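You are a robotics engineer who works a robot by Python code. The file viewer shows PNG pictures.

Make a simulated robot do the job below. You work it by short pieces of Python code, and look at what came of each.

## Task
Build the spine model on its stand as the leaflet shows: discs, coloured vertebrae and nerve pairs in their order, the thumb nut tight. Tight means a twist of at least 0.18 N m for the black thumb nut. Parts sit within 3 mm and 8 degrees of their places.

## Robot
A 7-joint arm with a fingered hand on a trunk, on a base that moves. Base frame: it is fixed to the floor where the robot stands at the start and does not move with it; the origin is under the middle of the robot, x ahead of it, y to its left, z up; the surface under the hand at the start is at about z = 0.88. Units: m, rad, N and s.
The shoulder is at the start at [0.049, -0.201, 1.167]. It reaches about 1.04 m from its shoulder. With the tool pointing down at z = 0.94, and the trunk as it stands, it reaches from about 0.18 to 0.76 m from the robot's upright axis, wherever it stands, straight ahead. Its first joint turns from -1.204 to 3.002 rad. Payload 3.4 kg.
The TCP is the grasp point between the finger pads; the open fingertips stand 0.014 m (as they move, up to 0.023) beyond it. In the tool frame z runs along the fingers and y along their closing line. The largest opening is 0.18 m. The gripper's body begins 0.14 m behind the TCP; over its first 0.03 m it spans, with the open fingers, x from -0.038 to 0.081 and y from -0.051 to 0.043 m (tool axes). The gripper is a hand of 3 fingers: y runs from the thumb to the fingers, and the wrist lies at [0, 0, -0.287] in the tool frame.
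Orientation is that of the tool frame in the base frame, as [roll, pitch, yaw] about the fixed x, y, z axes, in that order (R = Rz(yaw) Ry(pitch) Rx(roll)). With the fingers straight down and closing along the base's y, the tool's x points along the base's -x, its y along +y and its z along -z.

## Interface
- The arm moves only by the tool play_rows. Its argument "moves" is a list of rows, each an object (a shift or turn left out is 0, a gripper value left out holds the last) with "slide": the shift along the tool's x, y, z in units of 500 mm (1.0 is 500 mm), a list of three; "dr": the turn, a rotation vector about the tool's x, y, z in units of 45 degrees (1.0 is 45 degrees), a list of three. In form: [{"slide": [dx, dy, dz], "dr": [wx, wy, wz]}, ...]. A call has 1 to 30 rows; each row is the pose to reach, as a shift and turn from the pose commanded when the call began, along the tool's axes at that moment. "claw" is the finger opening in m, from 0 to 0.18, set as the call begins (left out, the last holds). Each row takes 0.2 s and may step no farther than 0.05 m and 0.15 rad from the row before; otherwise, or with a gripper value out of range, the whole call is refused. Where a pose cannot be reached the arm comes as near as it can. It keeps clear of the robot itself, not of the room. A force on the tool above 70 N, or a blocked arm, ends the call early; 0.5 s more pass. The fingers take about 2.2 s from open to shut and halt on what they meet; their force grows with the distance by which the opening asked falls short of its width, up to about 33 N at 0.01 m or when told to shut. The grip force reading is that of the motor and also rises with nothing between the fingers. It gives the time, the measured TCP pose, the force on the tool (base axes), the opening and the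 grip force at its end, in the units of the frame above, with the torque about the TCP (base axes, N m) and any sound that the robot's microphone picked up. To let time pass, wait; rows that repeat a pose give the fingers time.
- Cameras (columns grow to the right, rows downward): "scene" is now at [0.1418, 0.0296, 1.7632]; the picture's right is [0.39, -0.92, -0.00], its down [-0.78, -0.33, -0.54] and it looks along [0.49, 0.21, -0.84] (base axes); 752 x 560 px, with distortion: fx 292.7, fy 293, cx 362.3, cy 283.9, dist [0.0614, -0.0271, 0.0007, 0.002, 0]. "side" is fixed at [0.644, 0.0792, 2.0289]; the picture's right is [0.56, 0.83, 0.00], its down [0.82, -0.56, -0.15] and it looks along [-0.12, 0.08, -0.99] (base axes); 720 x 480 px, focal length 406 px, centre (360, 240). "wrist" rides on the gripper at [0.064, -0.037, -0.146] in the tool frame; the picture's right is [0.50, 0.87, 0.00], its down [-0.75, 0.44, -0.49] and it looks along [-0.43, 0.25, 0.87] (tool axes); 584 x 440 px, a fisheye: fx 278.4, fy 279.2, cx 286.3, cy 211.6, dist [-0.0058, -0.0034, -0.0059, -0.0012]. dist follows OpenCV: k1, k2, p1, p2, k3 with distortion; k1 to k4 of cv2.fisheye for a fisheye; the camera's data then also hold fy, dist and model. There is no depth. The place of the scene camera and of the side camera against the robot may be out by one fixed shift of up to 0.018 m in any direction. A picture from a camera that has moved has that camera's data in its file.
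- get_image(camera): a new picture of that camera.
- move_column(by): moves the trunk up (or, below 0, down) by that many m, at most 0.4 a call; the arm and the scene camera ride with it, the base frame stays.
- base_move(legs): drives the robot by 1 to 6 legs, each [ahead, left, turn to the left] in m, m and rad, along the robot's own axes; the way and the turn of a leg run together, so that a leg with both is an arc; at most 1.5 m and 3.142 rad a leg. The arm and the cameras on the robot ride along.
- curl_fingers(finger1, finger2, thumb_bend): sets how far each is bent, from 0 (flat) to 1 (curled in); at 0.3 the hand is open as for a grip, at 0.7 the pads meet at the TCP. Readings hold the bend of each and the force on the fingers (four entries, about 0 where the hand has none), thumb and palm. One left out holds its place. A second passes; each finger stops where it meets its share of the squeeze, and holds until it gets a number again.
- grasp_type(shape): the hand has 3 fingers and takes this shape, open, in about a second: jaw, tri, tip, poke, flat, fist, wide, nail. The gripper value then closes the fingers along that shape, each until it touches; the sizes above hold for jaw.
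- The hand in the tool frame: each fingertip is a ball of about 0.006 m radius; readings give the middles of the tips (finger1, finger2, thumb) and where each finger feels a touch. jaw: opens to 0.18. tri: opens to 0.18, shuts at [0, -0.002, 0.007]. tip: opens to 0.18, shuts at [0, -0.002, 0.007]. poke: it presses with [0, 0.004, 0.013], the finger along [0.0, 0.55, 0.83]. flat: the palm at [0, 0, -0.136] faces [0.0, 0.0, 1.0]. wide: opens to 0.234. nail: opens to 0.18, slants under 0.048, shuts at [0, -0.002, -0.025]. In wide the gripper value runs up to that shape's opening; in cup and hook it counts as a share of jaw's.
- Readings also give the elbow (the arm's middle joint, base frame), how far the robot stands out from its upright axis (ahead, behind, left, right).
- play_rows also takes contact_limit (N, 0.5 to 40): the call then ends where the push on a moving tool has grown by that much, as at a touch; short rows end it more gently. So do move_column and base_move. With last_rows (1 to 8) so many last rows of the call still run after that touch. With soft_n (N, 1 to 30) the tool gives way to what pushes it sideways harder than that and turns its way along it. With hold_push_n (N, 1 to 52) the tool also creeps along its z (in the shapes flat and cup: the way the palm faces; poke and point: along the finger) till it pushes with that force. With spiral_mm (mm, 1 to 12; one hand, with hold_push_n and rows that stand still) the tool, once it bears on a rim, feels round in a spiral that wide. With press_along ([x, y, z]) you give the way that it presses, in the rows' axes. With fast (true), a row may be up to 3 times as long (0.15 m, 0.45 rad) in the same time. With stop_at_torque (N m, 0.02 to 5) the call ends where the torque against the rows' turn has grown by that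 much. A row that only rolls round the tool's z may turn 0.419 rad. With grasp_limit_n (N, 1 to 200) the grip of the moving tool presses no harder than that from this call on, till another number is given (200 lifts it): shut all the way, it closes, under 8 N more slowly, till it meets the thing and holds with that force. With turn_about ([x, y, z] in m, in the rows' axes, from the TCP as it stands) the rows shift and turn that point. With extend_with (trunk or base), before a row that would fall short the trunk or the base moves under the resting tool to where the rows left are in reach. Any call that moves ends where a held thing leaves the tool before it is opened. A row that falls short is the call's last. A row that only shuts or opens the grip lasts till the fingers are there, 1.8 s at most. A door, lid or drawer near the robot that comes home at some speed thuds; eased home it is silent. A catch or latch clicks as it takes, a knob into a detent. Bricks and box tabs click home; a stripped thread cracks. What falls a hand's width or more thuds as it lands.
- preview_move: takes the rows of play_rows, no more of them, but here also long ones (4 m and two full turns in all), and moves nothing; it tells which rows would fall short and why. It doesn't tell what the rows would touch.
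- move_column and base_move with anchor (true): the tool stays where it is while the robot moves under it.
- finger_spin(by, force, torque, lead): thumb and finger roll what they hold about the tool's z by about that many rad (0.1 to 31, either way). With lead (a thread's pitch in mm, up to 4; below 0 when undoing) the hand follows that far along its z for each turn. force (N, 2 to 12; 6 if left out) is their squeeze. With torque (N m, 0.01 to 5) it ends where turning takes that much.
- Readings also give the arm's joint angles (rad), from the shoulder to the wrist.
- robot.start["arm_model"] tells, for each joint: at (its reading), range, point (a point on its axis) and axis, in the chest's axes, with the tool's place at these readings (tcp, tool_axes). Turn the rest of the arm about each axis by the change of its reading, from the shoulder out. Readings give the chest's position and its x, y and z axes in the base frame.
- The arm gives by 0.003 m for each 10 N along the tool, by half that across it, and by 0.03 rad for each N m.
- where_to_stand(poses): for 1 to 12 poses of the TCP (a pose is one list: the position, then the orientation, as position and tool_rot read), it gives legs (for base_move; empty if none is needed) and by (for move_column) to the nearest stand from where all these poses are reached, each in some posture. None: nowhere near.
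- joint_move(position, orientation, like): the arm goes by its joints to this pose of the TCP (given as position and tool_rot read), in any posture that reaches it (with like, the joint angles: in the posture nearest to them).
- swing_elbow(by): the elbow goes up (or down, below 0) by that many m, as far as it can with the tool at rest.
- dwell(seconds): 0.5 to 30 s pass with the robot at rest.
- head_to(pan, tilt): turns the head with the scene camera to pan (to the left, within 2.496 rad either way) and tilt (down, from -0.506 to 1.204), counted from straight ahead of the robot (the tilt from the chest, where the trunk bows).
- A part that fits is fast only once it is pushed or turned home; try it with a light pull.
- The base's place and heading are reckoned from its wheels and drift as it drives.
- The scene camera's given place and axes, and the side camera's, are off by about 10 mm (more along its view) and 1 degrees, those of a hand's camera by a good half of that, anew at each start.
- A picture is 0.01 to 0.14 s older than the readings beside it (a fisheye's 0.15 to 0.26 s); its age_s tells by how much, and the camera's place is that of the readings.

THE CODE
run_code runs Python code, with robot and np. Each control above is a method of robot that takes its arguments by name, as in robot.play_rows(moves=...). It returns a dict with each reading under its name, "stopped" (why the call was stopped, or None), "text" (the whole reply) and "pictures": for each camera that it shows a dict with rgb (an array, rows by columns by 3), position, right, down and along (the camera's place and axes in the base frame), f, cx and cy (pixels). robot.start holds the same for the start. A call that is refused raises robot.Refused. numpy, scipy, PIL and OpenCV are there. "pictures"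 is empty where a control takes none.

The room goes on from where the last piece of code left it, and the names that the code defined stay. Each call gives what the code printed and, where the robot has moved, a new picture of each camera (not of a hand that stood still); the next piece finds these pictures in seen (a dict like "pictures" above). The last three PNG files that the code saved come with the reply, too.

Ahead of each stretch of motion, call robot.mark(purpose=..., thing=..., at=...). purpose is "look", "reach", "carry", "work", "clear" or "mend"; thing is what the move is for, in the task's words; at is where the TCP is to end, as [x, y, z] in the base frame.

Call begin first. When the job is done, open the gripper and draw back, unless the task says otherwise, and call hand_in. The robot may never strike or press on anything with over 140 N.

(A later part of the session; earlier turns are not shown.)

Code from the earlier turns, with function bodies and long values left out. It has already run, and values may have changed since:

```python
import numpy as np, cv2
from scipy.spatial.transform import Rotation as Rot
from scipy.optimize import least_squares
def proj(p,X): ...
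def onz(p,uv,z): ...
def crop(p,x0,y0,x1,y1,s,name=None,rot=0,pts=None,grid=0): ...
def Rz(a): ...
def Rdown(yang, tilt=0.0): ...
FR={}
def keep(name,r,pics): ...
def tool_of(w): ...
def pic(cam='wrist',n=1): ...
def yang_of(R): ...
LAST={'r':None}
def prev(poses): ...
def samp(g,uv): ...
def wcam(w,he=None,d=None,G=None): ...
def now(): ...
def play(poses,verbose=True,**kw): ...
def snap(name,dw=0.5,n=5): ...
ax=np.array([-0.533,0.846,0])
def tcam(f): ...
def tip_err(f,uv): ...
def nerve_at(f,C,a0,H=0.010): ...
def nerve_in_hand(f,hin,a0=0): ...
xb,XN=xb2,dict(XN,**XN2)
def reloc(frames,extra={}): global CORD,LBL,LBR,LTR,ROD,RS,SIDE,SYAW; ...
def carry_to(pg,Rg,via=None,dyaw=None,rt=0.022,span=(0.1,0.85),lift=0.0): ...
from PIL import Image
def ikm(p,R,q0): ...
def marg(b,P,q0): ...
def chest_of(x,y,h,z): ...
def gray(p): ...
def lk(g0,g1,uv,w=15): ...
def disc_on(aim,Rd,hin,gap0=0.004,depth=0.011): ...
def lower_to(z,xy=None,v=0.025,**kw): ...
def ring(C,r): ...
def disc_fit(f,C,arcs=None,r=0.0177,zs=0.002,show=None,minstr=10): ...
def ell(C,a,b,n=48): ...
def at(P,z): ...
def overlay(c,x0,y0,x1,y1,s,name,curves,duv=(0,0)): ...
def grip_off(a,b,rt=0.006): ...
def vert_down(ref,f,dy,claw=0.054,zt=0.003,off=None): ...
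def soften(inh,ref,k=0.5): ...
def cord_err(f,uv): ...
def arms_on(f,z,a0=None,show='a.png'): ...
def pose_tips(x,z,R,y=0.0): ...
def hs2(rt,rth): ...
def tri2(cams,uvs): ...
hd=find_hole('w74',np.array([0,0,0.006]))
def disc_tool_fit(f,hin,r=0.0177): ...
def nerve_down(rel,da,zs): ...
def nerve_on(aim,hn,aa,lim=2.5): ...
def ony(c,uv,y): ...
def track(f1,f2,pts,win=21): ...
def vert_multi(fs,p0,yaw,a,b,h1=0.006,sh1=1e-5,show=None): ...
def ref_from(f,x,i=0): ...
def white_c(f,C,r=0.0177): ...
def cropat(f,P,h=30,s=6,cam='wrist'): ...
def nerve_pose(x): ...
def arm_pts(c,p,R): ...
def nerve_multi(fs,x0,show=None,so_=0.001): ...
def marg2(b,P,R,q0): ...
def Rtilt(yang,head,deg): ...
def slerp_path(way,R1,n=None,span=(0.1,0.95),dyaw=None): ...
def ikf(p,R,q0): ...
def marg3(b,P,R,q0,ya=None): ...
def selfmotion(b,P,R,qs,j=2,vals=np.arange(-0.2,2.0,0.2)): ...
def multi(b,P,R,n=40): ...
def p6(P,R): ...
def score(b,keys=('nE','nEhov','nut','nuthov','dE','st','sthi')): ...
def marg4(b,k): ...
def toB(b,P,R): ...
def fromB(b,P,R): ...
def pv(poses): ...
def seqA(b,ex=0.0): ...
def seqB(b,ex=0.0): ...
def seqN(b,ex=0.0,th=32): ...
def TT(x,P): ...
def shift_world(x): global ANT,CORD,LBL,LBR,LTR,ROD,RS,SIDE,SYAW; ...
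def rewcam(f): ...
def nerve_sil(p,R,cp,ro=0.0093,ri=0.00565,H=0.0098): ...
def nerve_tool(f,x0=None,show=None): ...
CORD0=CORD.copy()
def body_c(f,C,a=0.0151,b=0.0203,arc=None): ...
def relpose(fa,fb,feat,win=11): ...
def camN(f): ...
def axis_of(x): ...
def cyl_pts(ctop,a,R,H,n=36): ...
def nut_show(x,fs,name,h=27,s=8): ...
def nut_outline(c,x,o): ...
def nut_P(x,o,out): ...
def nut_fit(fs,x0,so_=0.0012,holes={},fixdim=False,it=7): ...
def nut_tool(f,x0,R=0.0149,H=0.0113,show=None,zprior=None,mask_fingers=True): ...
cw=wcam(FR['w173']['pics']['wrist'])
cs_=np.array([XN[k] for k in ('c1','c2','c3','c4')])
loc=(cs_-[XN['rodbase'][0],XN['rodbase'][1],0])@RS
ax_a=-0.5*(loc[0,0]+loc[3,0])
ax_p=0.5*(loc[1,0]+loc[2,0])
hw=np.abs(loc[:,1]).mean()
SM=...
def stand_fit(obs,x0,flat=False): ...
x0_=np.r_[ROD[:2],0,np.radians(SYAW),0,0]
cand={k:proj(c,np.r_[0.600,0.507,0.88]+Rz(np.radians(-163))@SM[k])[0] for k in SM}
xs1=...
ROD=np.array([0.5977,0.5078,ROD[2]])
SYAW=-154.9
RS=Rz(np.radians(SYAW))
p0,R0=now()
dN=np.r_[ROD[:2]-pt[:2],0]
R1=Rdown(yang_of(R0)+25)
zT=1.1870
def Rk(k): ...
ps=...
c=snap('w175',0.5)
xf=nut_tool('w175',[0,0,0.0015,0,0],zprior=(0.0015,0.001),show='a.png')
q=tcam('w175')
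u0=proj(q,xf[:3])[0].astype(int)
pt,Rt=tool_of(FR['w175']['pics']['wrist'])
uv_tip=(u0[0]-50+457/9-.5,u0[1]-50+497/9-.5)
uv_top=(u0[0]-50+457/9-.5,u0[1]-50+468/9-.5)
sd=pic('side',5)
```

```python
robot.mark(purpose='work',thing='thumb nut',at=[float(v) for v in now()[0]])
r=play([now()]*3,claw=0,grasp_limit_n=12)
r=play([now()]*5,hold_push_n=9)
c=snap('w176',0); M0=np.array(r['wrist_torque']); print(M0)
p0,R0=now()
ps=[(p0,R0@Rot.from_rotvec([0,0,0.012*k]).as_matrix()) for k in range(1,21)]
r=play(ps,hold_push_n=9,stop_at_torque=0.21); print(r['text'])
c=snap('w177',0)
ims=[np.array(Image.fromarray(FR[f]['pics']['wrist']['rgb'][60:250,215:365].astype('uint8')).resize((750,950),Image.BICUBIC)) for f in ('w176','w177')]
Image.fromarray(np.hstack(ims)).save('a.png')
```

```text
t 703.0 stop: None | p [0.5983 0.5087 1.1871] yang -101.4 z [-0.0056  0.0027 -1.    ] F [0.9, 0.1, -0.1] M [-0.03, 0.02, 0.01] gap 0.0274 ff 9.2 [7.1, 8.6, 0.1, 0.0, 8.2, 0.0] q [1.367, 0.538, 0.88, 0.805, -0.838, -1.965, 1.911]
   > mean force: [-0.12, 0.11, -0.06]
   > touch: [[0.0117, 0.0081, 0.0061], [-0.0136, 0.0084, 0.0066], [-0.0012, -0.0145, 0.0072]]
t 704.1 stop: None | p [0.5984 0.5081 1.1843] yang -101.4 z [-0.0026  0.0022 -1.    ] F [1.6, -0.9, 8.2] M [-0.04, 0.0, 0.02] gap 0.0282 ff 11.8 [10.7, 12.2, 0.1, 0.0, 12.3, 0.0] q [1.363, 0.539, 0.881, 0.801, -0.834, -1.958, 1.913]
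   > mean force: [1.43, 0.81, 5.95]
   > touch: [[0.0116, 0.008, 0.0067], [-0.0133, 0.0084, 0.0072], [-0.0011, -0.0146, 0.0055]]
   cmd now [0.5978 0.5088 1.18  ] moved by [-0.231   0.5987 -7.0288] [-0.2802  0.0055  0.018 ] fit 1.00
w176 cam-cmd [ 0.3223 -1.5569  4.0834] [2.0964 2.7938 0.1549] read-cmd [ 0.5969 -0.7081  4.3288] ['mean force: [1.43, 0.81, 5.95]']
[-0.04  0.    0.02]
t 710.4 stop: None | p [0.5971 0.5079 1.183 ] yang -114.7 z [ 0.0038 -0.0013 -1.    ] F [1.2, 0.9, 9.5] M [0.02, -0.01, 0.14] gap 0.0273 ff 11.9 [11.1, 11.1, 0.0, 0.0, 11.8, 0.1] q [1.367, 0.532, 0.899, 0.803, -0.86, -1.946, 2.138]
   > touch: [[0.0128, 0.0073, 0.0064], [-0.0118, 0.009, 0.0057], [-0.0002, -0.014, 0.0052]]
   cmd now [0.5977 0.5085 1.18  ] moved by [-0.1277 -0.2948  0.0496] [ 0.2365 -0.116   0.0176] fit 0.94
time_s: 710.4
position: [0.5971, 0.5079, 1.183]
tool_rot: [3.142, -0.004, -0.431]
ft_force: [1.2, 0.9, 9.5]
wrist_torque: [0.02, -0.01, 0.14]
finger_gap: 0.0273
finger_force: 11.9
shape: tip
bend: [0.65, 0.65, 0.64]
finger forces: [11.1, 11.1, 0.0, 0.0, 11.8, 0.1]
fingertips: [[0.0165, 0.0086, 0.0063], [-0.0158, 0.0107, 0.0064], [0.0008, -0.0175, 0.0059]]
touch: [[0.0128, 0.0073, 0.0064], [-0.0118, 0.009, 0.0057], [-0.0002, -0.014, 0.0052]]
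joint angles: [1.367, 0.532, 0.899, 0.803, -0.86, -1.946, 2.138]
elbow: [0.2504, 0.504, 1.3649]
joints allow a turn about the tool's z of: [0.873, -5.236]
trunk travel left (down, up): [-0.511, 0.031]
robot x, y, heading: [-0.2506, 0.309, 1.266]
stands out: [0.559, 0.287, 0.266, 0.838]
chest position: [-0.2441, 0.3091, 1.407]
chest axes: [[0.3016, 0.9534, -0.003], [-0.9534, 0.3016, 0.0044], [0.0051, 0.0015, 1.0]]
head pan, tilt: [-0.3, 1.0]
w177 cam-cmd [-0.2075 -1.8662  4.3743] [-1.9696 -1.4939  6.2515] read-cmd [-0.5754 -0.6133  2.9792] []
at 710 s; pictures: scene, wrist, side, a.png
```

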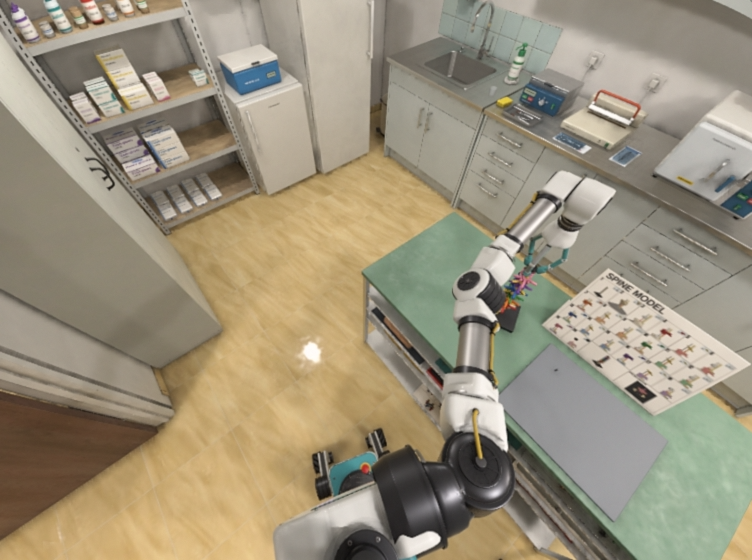

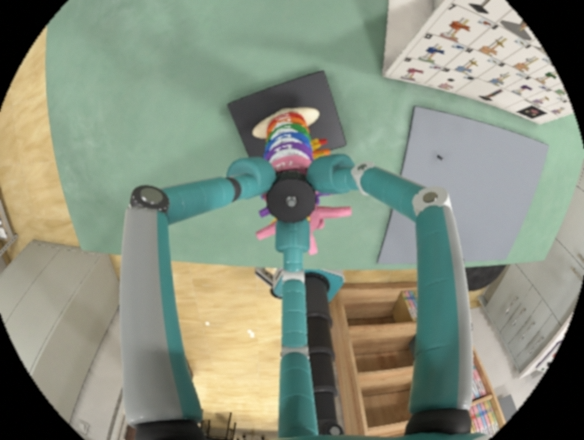

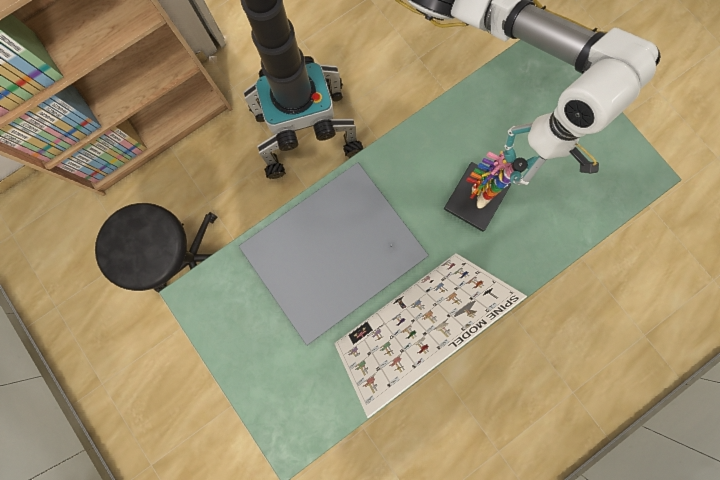

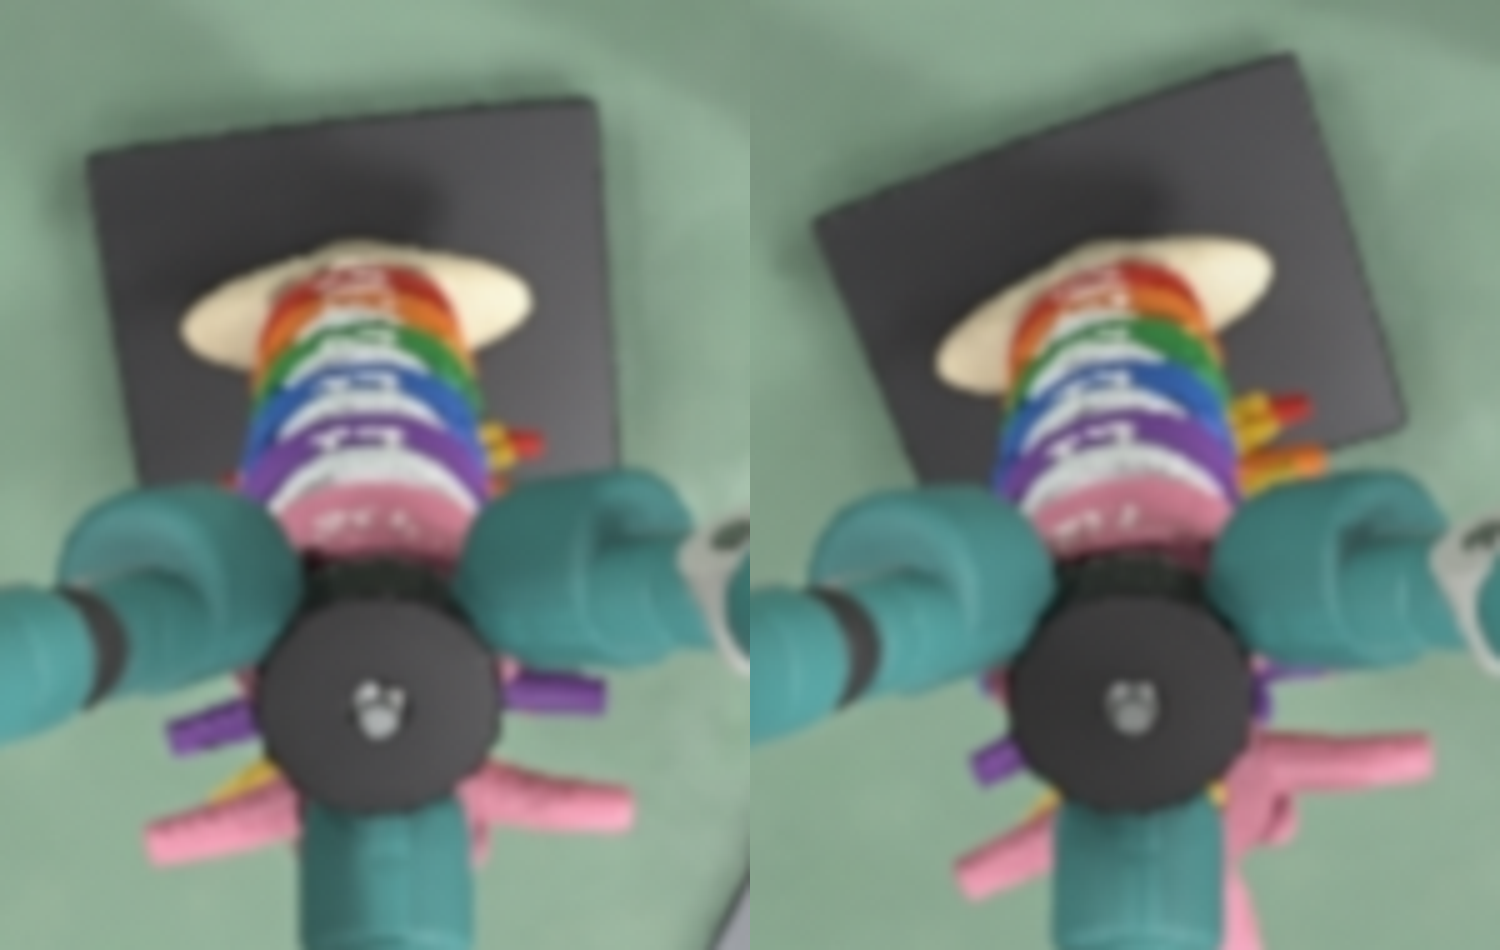

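```python
p0,R0=now()
ps=[(p0,R0@Rot.from_rotvec([0,0,0.014*k]).as_matrix()) for k in range(1,21)]
r=play(ps,hold_push_n=9,stop_at_torque=0.10); print(r['fingertips'],r.get('sound'))
Ms=[r['wrist_torque'][2]]
c=snap('w178',0.5); Ms.append(LAST['r']['wrist_torque'][2]); print(Ms,[l for l in LAST['r']['text'].split('\n') if 'allow' in l or 'sound' in l])
ims=[np.array(Image.fromarray((255*(FR[f]['pics']['wrist']['rgb'][160:235,255:330]/255.)**0.55).astype('uint8')).resize((600,600),Image.BICUBIC)) for f in ('w176','w177','w178')]
Image.fromarray(np.hstack(ims)).save('a.png')
```

```text
t 716.3 stop: None | p [0.5977 0.508  1.1838] yang -130.6 z [ 0.0045  0.0022 -1.    ] F [1.1, 1.3, 8.8] M [0.02, 0.0, 0.3] gap 0.0281 ff 11.9 [11.8, 11.4, 0.0, 0.1, 12.4, 0.0] q [1.375, 0.525, 0.923, 0.803, -0.888, -1.936, 2.407]
   > touch: [[0.0116, 0.0066, 0.0065], [-0.013, 0.0084, 0.0057], [0.0001, -0.0133, 0.0062]]
   cmd now [0.5977 0.5085 1.1787] moved by [ 0.0245  0.0296 -1.3051] [-0.0973  0.1273  0.0179] fit 0.97
[[0.015, 0.0086, 0.0068], [-0.0156, 0.0095, 0.0058], [0.0008, -0.0175, 0.0059]] None
w178 cam-cmd [-0.9015 -1.14    4.5495] [ 2.317  -2.2894  9.8994] read-cmd [ 0.0001 -0.543   5.0843] ['mean force: [0.62, 0.71, 9.23]']
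[0.3, 0.31] []
at 717 s; pictures: scene, wrist, side, a.png
```

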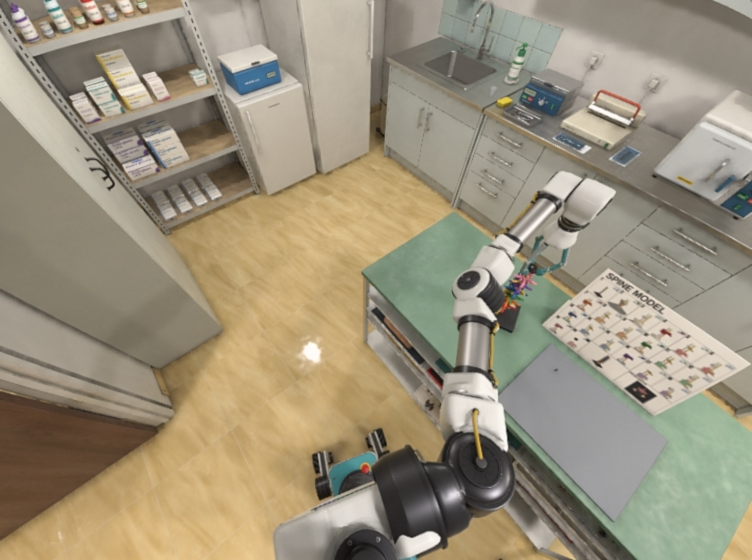

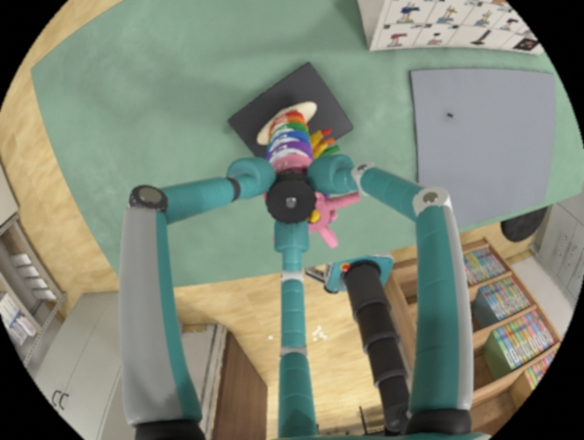

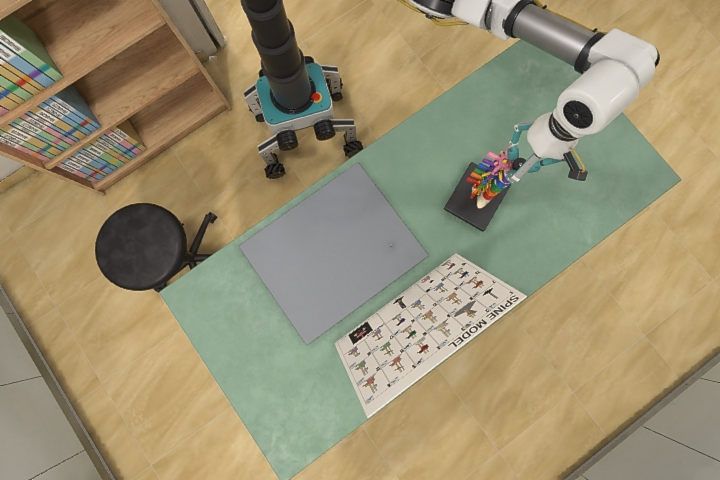

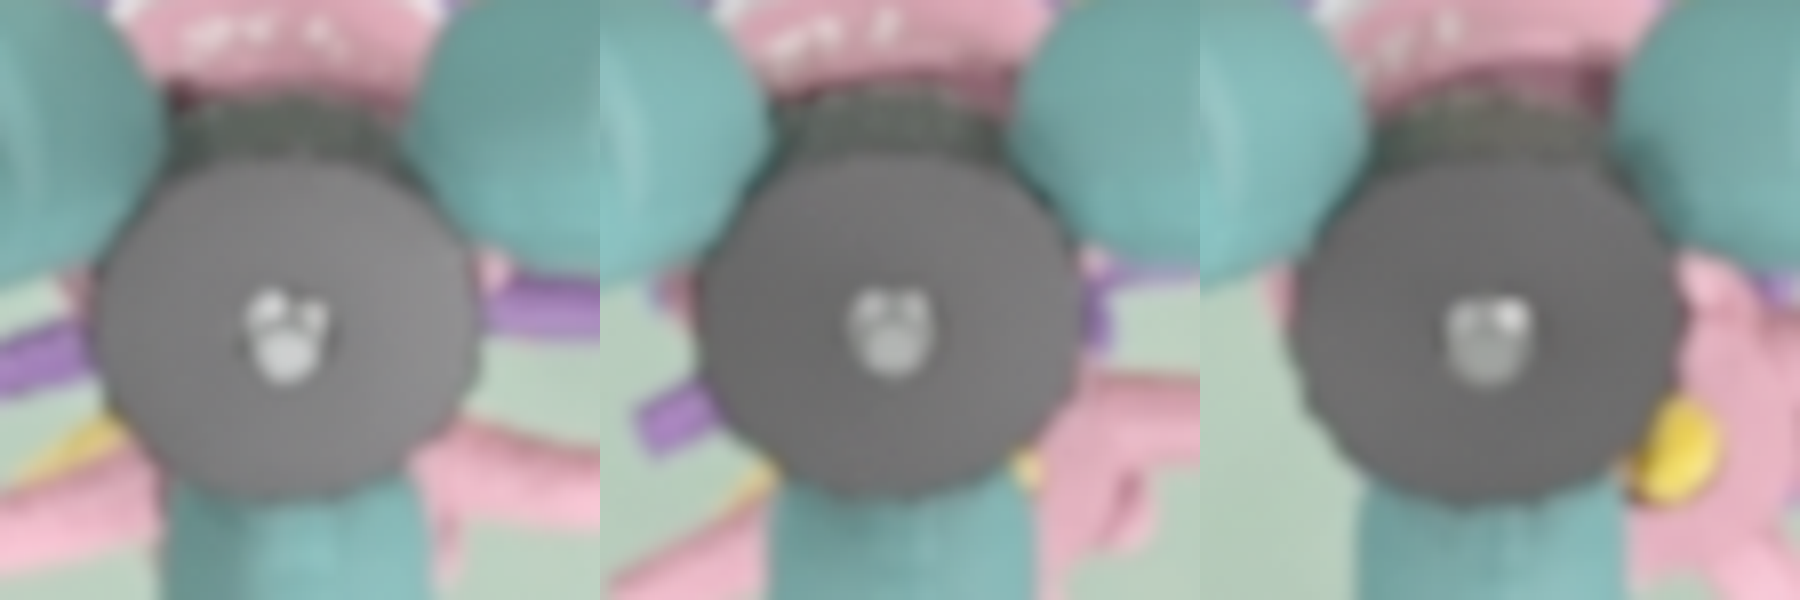

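```python
p0,R0=now()
r=play([(p0,R0@Rot.from_rotvec([0,0,-0.015*k]).as_matrix()) for k in (1,2,3,3)]); print(r['wrist_torque'],r['fingertips'])
```

```text
t 718.2 stop: None | p [0.5978 0.5077 1.1836] yang -128.3 z [ 0.0069 -0.0009 -1.    ] F [0.0, 1.6, 9.4] M [0.0, 0.0, 0.27] gap 0.0287 ff 11.9 [11.4, 11.6, 0.0, 0.0, 12.8, 0.1] q [1.372, 0.524, 0.92, 0.81, -0.883, -1.936, 2.367]
   > touch: [[0.012, 0.007, 0.0057], [-0.013, 0.0065, 0.0057], [-0.0009, -0.0135, 0.0062]]
[0.0, 0.0, 0.27] [[0.015, 0.0086, 0.0068], [-0.0171, 0.0086, 0.0057], [0.0008, -0.0175, 0.0059]]
at 718 s; pictures: scene, wrist, side
```

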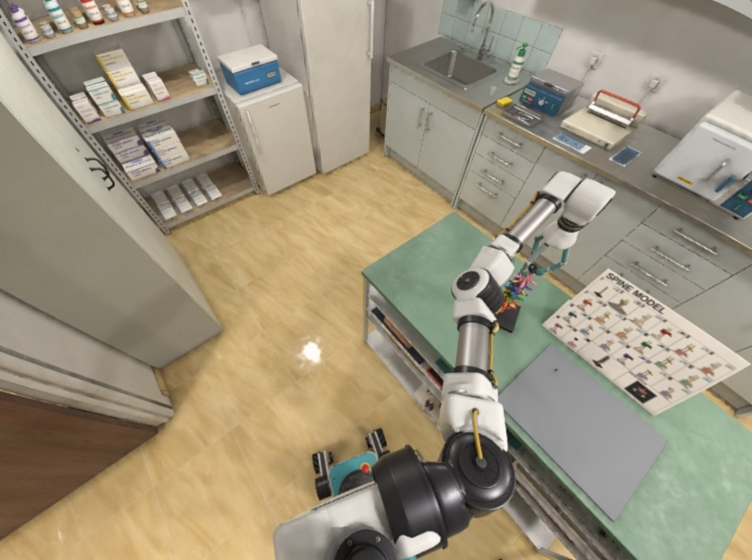

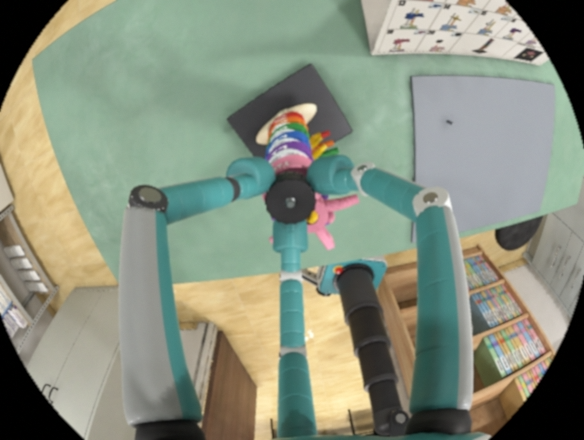

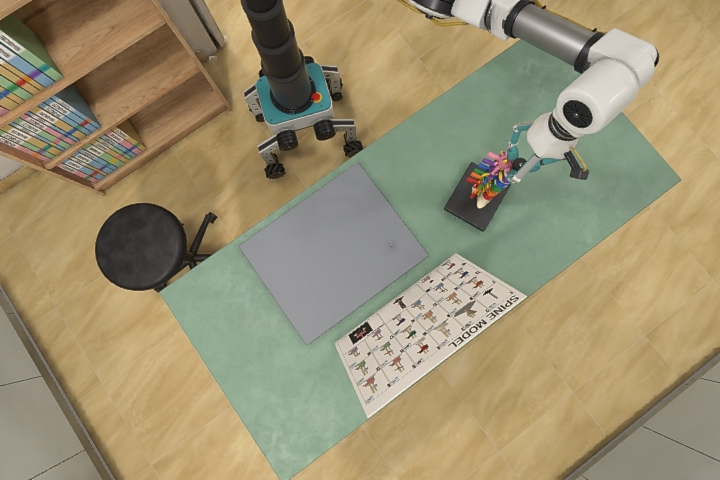

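```python
ks=[k for k in FR if k.startswith('w1') and len(k)==4][-8:]
for k in ks:
    r=FR[k]['r']; print(k,r['time_s'],r['position'],r['tool_rot'],r['wrist_torque'],r['ft_force'],r['joint angles'][6],r['fingertips'])
ims=[cropat(k,np.array([0.5977,0.5078,1.182]),50,5) for k in ks[-6:]]
Image.fromarray(np.vstack([np.hstack(ims[:3]),np.hstack(ims[3:])])).save('a.png')
```

```text
w171 569.5 [0.6029, 0.525, 1.1963] [3.14, -0.001, 1.113] [0.0, 0.0, -0.01] [0.9, -0.5, 1.2] 0.574 [[0.0157, 0.0091, 0.0067], [-0.0169, 0.0103, 0.0071], [-0.0013, -0.0177, 0.0069]]
w172 571.5 [0.6028, 0.525, 1.192] [3.14, -0.002, 1.113] [0.02, -0.06, 0.02] [-0.2, 2.1, 0.1] 0.571 [[0.0157, 0.0091, 0.0067], [-0.0158, 0.0109, 0.0058], [-0.0013, -0.0177, 0.0069]]
w173 620.2 [0.6017, 0.5237, 1.1904] [-3.141, 0.006, 1.067] [0.01, 0.0, 0.01] [0.3, 0.0, 0.3] 0.731 [[0.0209, 0.0119, 0.0068], [-0.0219, 0.0126, 0.0077], [-0.0001, -0.024, 0.008]]
w174 698.7 [0.6041, 0.5278, 1.1831] [3.127, 0.009, -0.634] [0.05, -0.03, 0.01] [1.9, -0.2, -0.9] 2.433 [[0.0229, 0.0115, 0.0075], [-0.0212, 0.0124, 0.0073], [0.0001, -0.0247, 0.0069]]
w175 701.1 [0.5981, 0.5086, 1.1875] [-3.14, 0.006, -0.197] [0.01, 0.03, -0.01] [0.0, -0.4, 0.1] 1.909 [[0.0247, 0.0132, 0.0075], [-0.0249, 0.0138, 0.0075], [-0.0005, -0.0281, 0.0071]]
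w176 704.1 [0.5984, 0.5081, 1.1843] [-3.14, 0.003, -0.199] [-0.04, 0.0, 0.02] [1.6, -0.9, 8.2] 1.913 [[0.0153, 0.0081, 0.0056], [-0.0158, 0.0114, 0.0067], [0.0008, -0.0175, 0.0059]]
w177 710.4 [0.5971, 0.5079, 1.183] [3.142, -0.004, -0.431] [0.02, -0.01, 0.14] [1.2, 0.9, 9.5] 2.138 [[0.0165, 0.0086, 0.0063], [-0.0158, 0.0107, 0.0064], [0.0008, -0.0175, 0.0059]]
w178 716.8 [0.5977, 0.508, 1.1838] [-3.137, -0.002, -0.708] [0.02, 0.01, 0.31] [0.1, 0.2, 9.1] 2.407 [[0.015, 0.0086, 0.0068], [-0.0156, 0.0095, 0.0058], [0.0008, -0.0175, 0.0059]]
at 718 s; pictures: a.png
```

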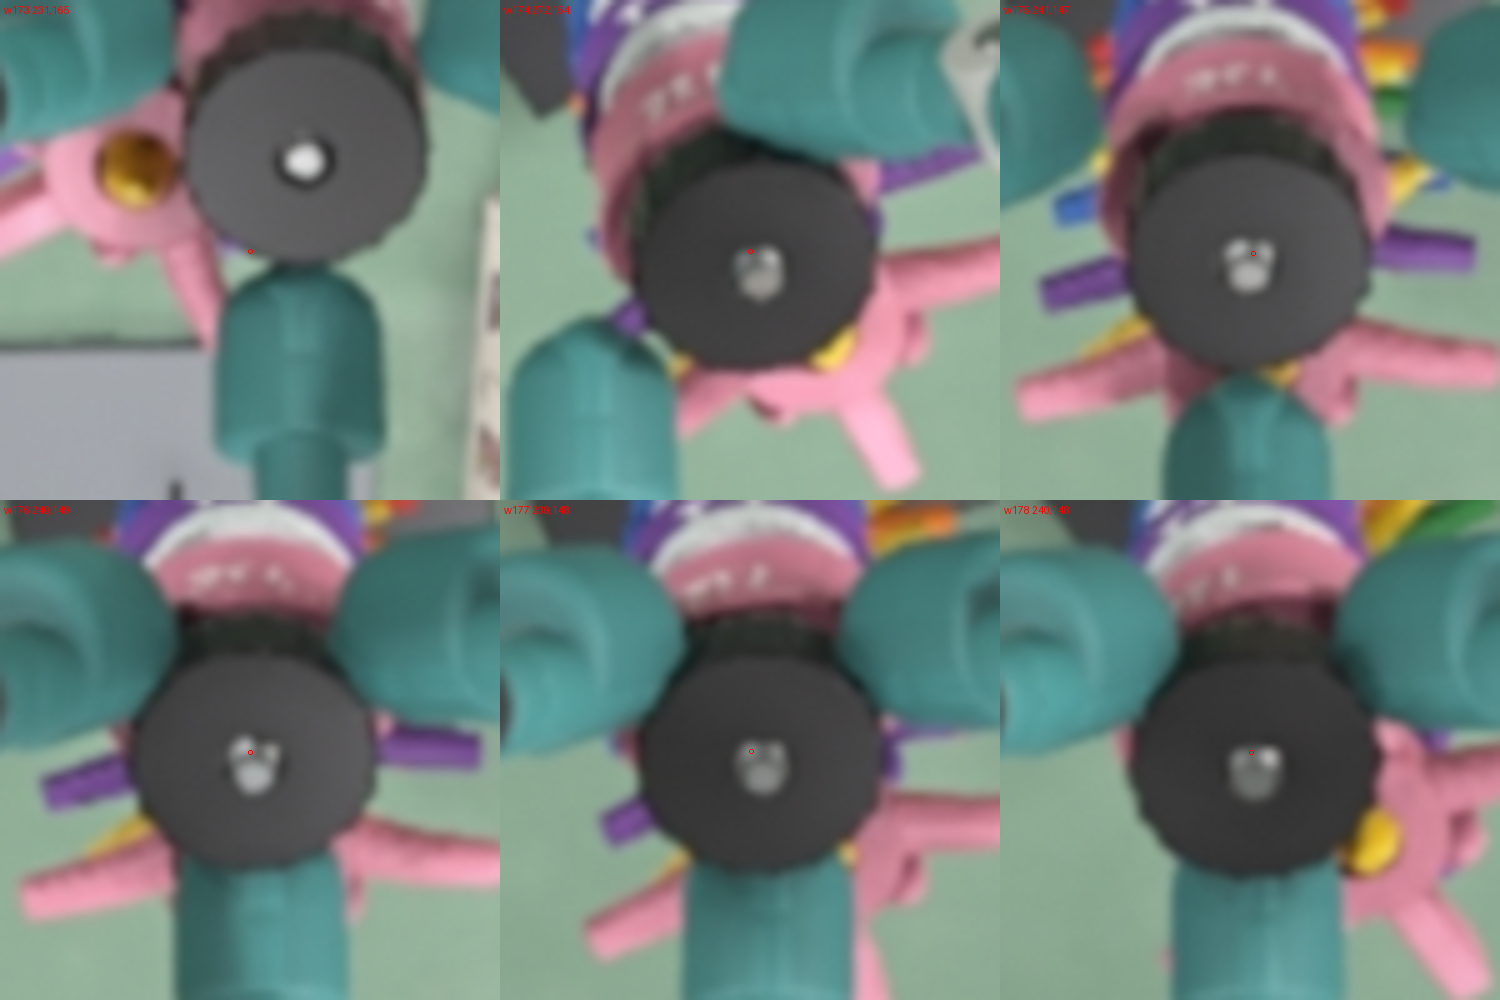

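```python
keep('w179',LAST['r'],{'wrist':pic('wrist',10)})
ims=[]
for k in ['w176','w177','w178','w179']:
    c=FR[k]['pics']['wrist']; A=c['rgb'].astype(float)
    u=proj(wcam(c),np.array([0.5977,0.5078,1.182]))[0]; print(k,u)
    x0,y0=255,160
    B=A[y0:y0+80,x0:x0+70].mean(2)
    B=np.clip((B-15)/(70-15),0,1)*255
    ims.append(np.array(Image.fromarray(B.astype('uint8')).resize((70*10,80*10),Image.BICUBIC)))
Image.fromarray(np.vstack([np.hstack(ims[:2]),np.hstack(ims[2:])])).save('a.png')
```

```text
w176 [289.6708 198.9297]
w177 [288.8743 197.8681]
w178 [289.8692 197.9948]
w179 [291.207 197.446]
at 718 s; pictures: a.png
```

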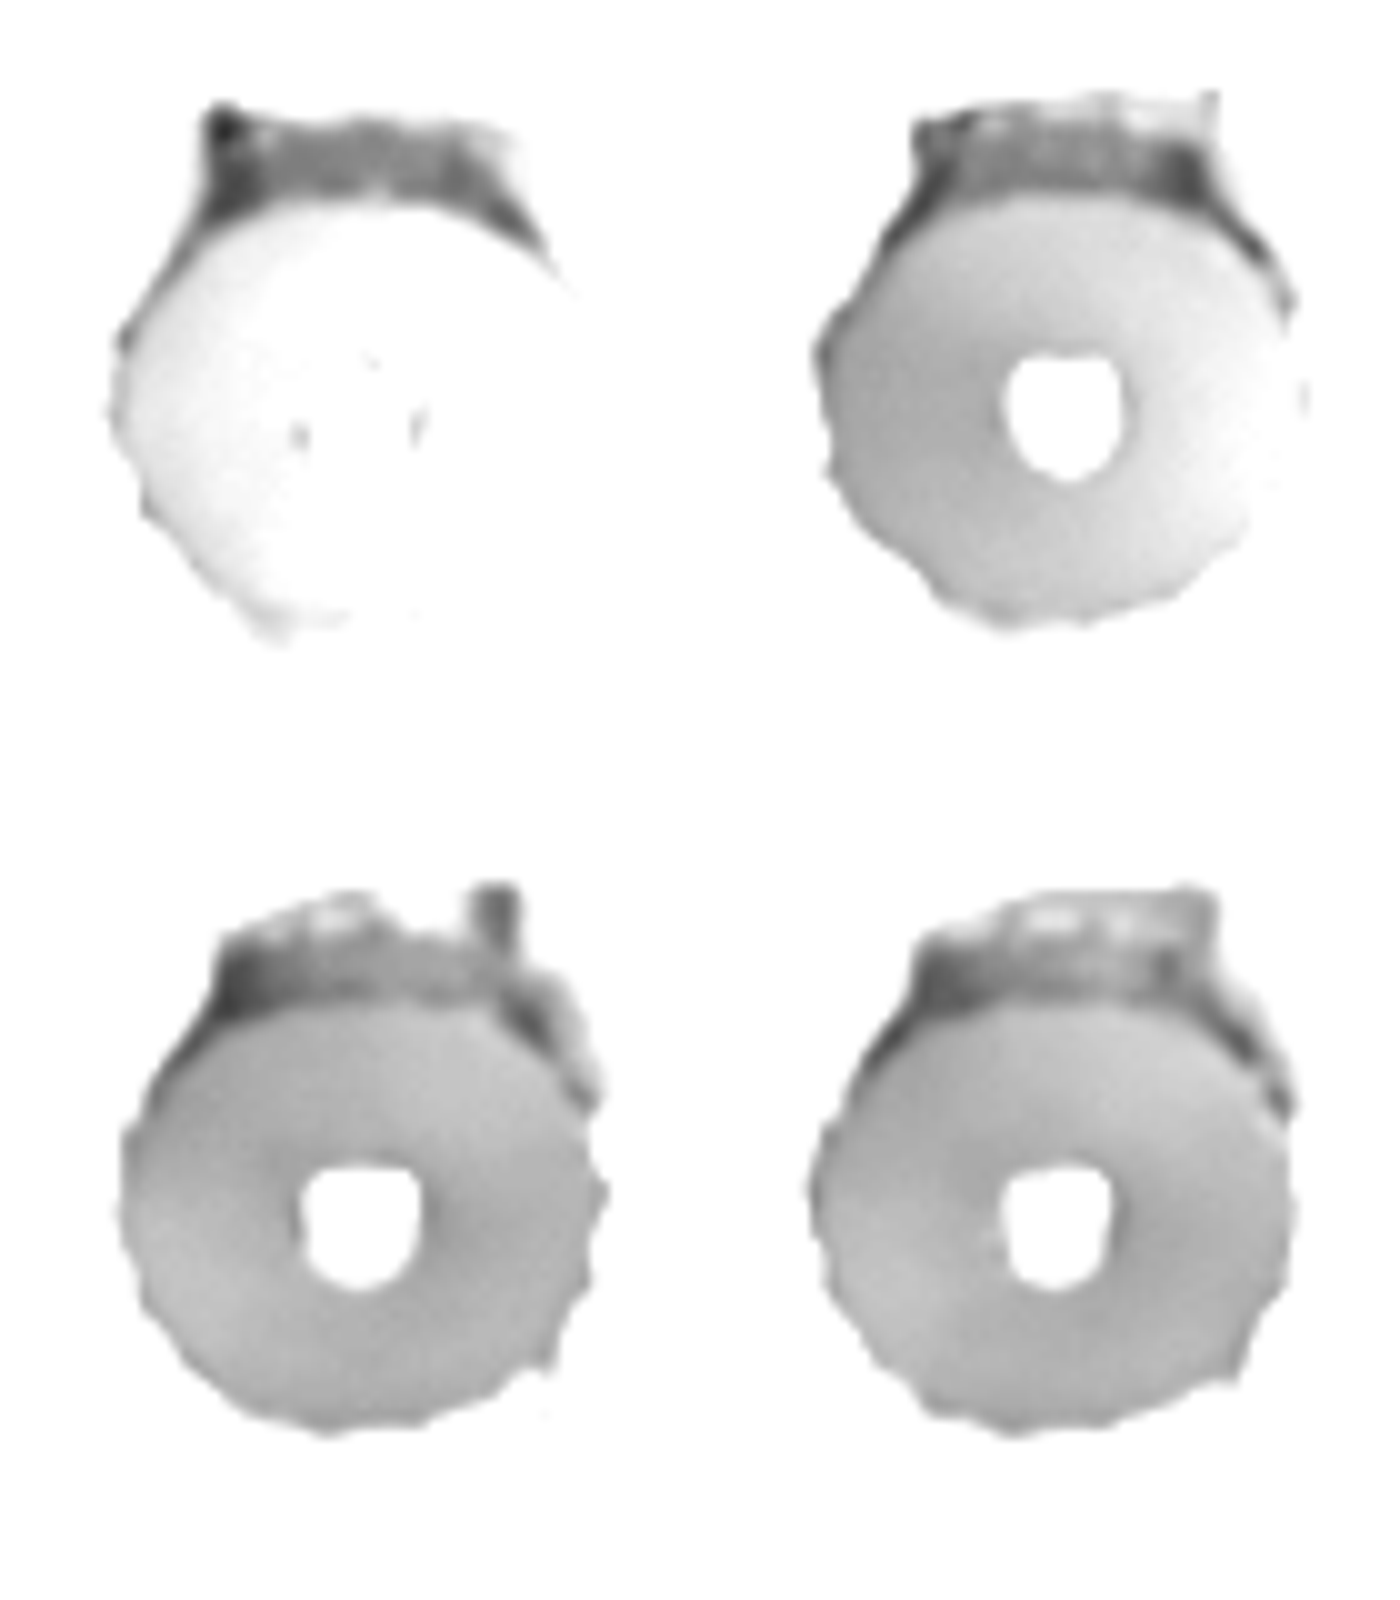

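```python
import matplotlib; matplotlib.use('Agg')
import matplotlib.pyplot as plt
fig,ax=plt.subplots(6,1,figsize=(14,12))
PH={}
for j,k in enumerate(['w174','w175','w176','w177','w178','w179']):
    c=wcam(FR[k]['pics']['wrist']); g=c['rgb'].astype(float); g=g.max(2)*0+g[...,1]*0.6+g[...,0]*0.4
    hd=np.degrees(np.arctan2(*(np.array([0.5977,0.5078])-c['position'][:2])[::-1]))
    C=np.array([0.5977,0.5078,1.185])
    for it in range(3):
        A=np.radians(hd+np.arange(-100,100.1,1.0)); rr=[]
        for a in A:
            s=np.linspace(0.011,0.019,81); y=samp(g,proj(c,C+s[:,None]*np.array([np.cos(a),np.sin(a),0])))
            lo=np.median(y[:15]); hi=np.median(y[-12:]); t=(lo+hi)/2; i=np.argmax(y>t)
            rr.append(s[i-1]+(t-y[i-1])/(y[i]-y[i-1])*(s[1]-s[0]) if i>0 and hi-lo>15 else np.nan)
        rr=np.array(rr); ok=np.isfinite(rr)
        M=np.c_[np.ones(len(A)),np.cos(A),np.sin(A)]; b=np.linalg.lstsq(M[ok],rr[ok],rcond=None)[0]; C[:2]+=b[1:]
    res=(rr-M@b)*1e3
    ax[j].plot(np.degrees(A),res); ax[j].set_xlim(-180+hd*0+ -0,180) if 0 else None; ax[j].set_title(k+' hd %.1f R %.2f'%(hd,b[0]*1e3)); ax[j].set_ylim(-.6,.6); ax[j].grid()
    amp=[(n,abs(np.sum(np.clip(res[ok],-.4,.4)*np.exp(-1j*n*A[ok])))/ok.sum()*2,np.degrees(-np.angle(np.sum(np.clip(res[ok],-.4,.4)*np.exp(-1j*n*A[ok]))))/n) for n in (14,16,18,20,24)]
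    print(k,round(hd,1),[(n,round(a,3),round(p,1)) for n,a,p in amp])
for a in ax: a.set_xlim(-290+0,-50) if hd<0 else a.set_xlim(70,310)
plt.tight_layout(); plt.savefig('a.png')
```

```text
Traceback (most recent call last):
  File "code273", line 2, in <module>
    import matplotlib; matplotlib.use('Agg')
    ^^^^^^^^^^^^^^^^^
ModuleNotFoundError: No module named 'matplotlib'
at 718 s; pictures: none, as the robot has not moved
```

```python
from PIL import ImageDraw
im=Image.new('RGB',(1500,900),'white'); d=ImageDraw.Draw(im)
for j,k in enumerate(['w174','w175','w176','w177','w178','w179']):
    c=wcam(FR[k]['pics']['wrist']); g=c['rgb'].astype(float); g=g[...,1]*0.6+g[...,0]*0.4
    hd=np.degrees(np.arctan2(*(np.array([0.5977,0.5078])-c['position'][:2])[::-1]))%360
    C=np.array([0.5977,0.5078,1.185])
    for it in range(3):
        A=np.radians(hd+np.arange(-100,100.1,1.0)); rr=[]
        for a in A:
            s=np.linspace(0.011,0.019,81); y=samp(g,proj(c,C+s[:,None]*np.array([np.cos(a),np.sin(a),0])))
            lo=np.median(y[:15]); hi=np.median(y[-12:]); t=(lo+hi)/2; i=np.argmax(y>t)
            rr.append(s[i-1]+(t-y[i-1])/(y[i]-y[i-1])*(s[1]-s[0]) if i>0 and hi-lo>15 else np.nan)
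        rr=np.array(rr); ok=np.isfinite(rr)
        M=np.c_[np.ones(len(A)),np.cos(A),np.sin(A)]; b=np.linalg.lstsq(M[ok],rr[ok],rcond=None)[0]; C[:2]+=b[1:]
    res=(rr-M@b)*1e3
    for a in range(60,340,20): d.line([((a-60)*5.3,j*150),((a-60)*5.3,j*150+150)],fill=(210,210,210)); d.text(((a-60)*5.3+2,j*150+135),str(a),fill=(0,0,0))
    d.line([((np.degrees(a)-60)*5.3,j*150+75-np.clip(v,-.7,.7)*100) for a,v in zip(A[ok],res[ok])],fill=(0,0,200),width=2); d.text((2,j*150+2),k,fill=(200,0,0))
    amp=[(n,abs(np.sum(np.clip(res[ok],-.4,.4)*np.exp(-1j*n*A[ok])))/ok.sum()*2,np.degrees(-np.angle(np.sum(np.clip(res[ok],-.4,.4)*np.exp(-1j*n*A[ok]))))/n) for n in (14,16,18,20,24)]
    print(k,round(hd,1),'R %.2f'%(b[0]*1e3),[(n,round(float(a),3),round(float(p),1)) for n,a,p in amp])
im.save('a.png')
```

```text
w174 190.4 R 15.58 [(14, 0.121, -1.7), (16, 0.052, -10.2), (18, 0.066, -4.6), (20, 0.037, -4.1), (24, 0.025, -6.8)]
w175 201.7 R 15.40 [(14, 0.03, -2.1), (16, 0.134, 4.6), (18, 0.131, -5.2), (20, 0.072, 5.7), (24, 0.022, 1.6)]
w176 201.1 R 15.22 [(14, 0.115, 5.6), (16, 0.09, 9.0), (18, 0.072, -3.5), (20, 0.086, 3.3), (24, 0.045, -5.5)]
w177 187.9 R 15.67 [(14, 0.047, 7.5), (16, 0.038, -1.0), (18, 0.105, -8.6), (20, 0.047, -1.5), (24, 0.005, 1.2)]
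w178 172.0 R 15.19 [(14, 0.006, 8.1), (16, 0.069, -0.6), (18, 0.112, 2.0), (20, 0.018, 5.9), (24, 0.004, 5.4)]
w179 174.9 R 15.14 [(14, 0.029, -1.7), (16, 0.025, 3.2), (18, 0.11, 2.1), (20, 0.02, -5.1), (24, 0.049, 6.4)]
at 718 s; pictures: a.png
```

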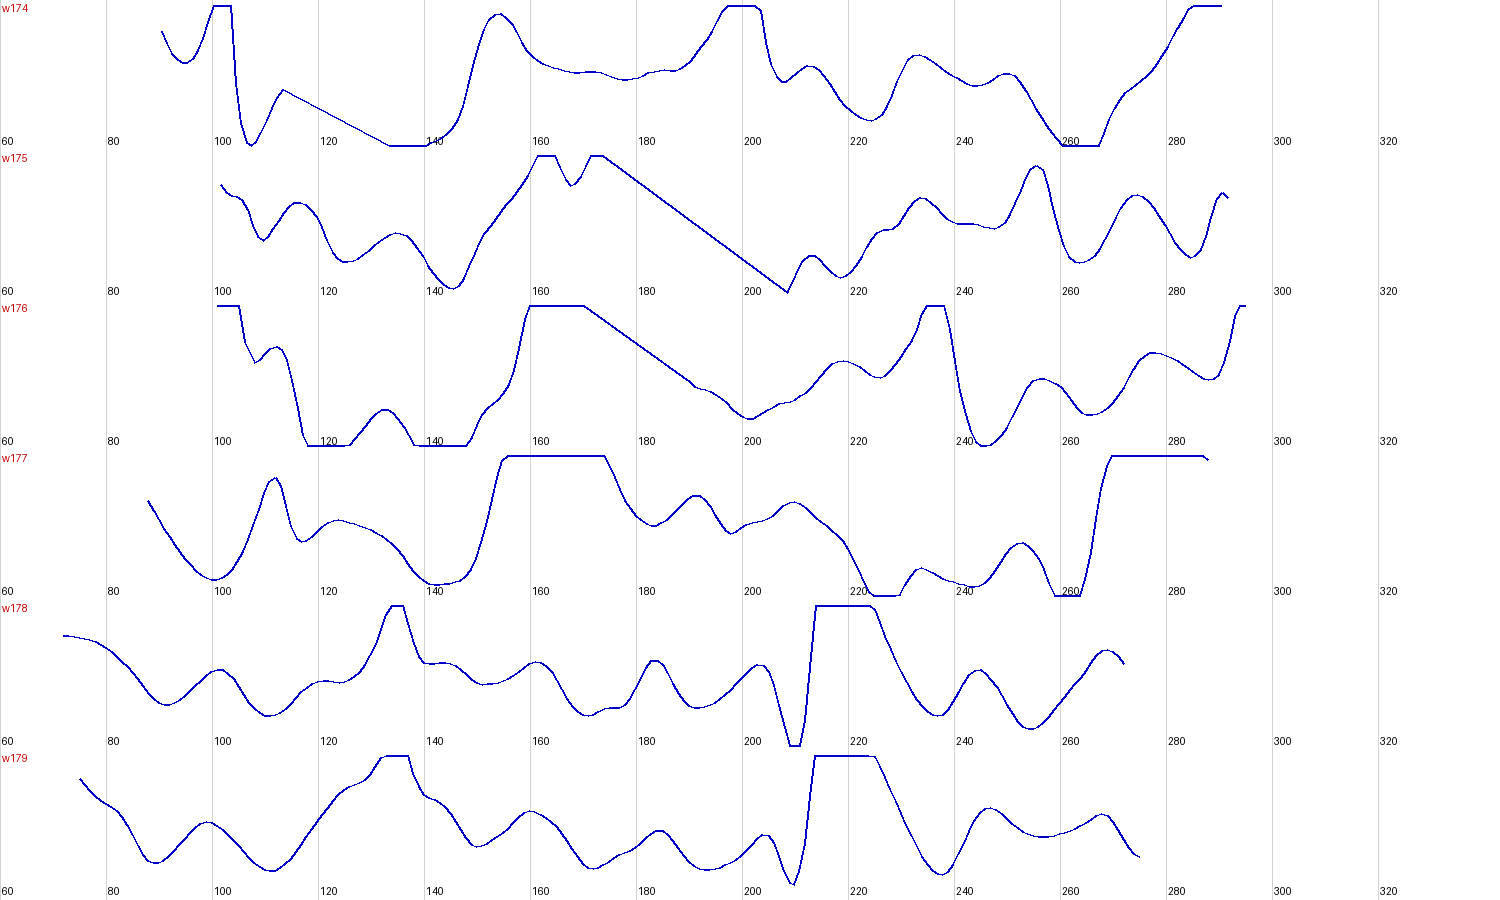

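```python
robot.mark(purpose='clear',thing='thumb nut',at=[0.5977,0.5085,1.184])
p0,R0=now()
ps=[(p0+np.array([0,0,0.0022*s**2]),Rz(0.19*s)@R0) for s in (0.2,0.45,0.7,0.9,1.0)]
r=play(ps)
print(r['wrist_torque'],r['ft_force'],r['position'],r['tool_rot'])
```

```text
t 719.8 stop: None | p [0.5981 0.5078 1.1834] yang -117.9 z [ 0.0006 -0.0032 -1.    ] F [2.2, -0.3, 5.9] M [0.01, 0.02, 0.0] gap 0.0281 ff 11.3 [9.8, 11.7, 0.1, 0.0, 12.7, 0.1] q [1.367, 0.531, 0.899, 0.803, -0.862, -1.95, 2.194]
   > touch: [[0.0098, 0.0079, 0.0053], [-0.0152, 0.0055, 0.0074], [-0.0012, -0.0135, 0.006]]
[0.01, 0.02, 0.0] [2.2, -0.3, 5.9] [0.5981, 0.5078, 1.1834] [3.139, -0.002, -0.487]
at 720 s; pictures: scene, wrist, side
```

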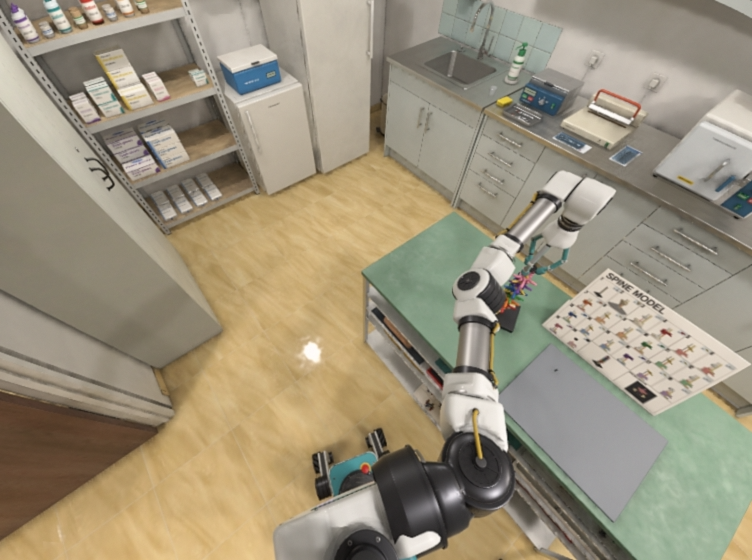

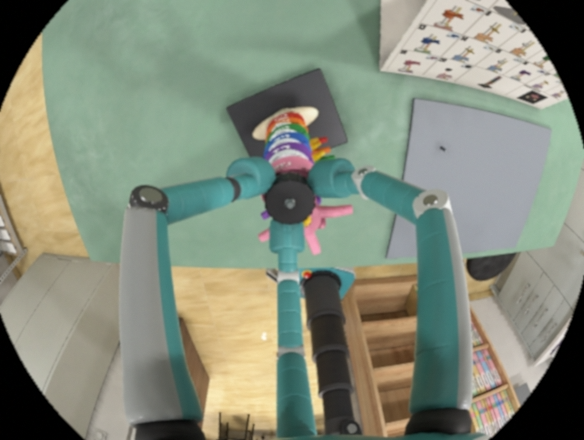

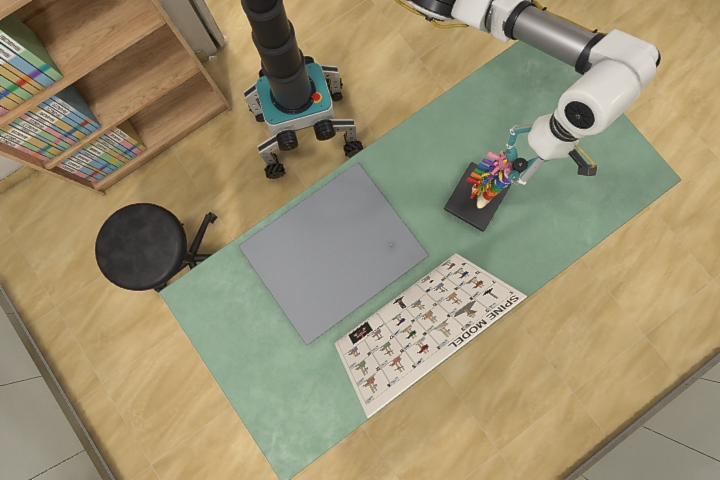

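```python
keep('w180',LAST['r'],{'wrist':pic('wrist',10),'side':pic('side',10),'scene':pic('scene',10)})
def knurl(k):
    c=wcam(FR[k]['pics']['wrist']); g=c['rgb'].astype(float); g=g[...,1]*0.6+g[...,0]*0.4
    hd=np.degrees(np.arctan2(*(np.array([0.5977,0.5078])-c['position'][:2])[::-1]))%360
    C=np.array([0.5977,0.5078,1.185])
    for it in range(3):
        A=np.radians(hd+np.arange(-100,100.1,1.0)); rr=[]
        for a in A:
            s=np.linspace(0.011,0.019,81); y=samp(g,proj(c,C+s[:,None]*np.array([np.cos(a),np.sin(a),0])))
            lo=np.median(y[:15]); hi=np.median(y[-12:]); t=(lo+hi)/2; i=np.argmax(y>t)
            rr.append(s[i-1]+(t-y[i-1])/(y[i]-y[i-1])*(s[1]-s[0]) if i>0 and hi-lo>15 else np.nan)
        rr=np.array(rr); ok=np.isfinite(rr)
        M=np.c_[np.ones(len(A)),np.cos(A),np.sin(A)]; b=np.linalg.lstsq(M[ok],rr[ok],rcond=None)[0]; C[:2]+=b[1:]
    res=(rr-M@b)*1e3; z=np.sum(np.clip(res[ok],-.4,.4)*np.exp(-1j*18*A[ok]))
    print(k,'amp %.3f phase %.1f'%(abs(z)/ok.sum()*2,-np.degrees(np.angle(z))/18),C)
knurl('w179');knurl('w180')
def big(c,x0,y0,x1,y1,s):
    return np.array(Image.fromarray(np.clip(c['rgb'],0,255).astype('uint8')).crop((x0,y0,x1,y1)).resize(((x1-x0)*s,(y1-y0)*s),Image.BICUBIC))
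Image.fromarray(big(FR['w180']['pics']['wrist'],220,60,370,270,6)).save('a.png')
Image.fromarray(big(FR['w180']['pics']['side'],440,125,550,235,10)).save('b.png')
Image.fromarray(big(FR['w180']['pics']['scene'],480,245,570,335,12)).save('c.png')
```

```text
w179 amp 0.110 phase 2.1 [0.5958 0.5088 1.185 ]
w180 amp 0.131 phase 4.5 [0.5975 0.5081 1.185 ]
at 720 s; pictures: a.png, b.png, c.png
```

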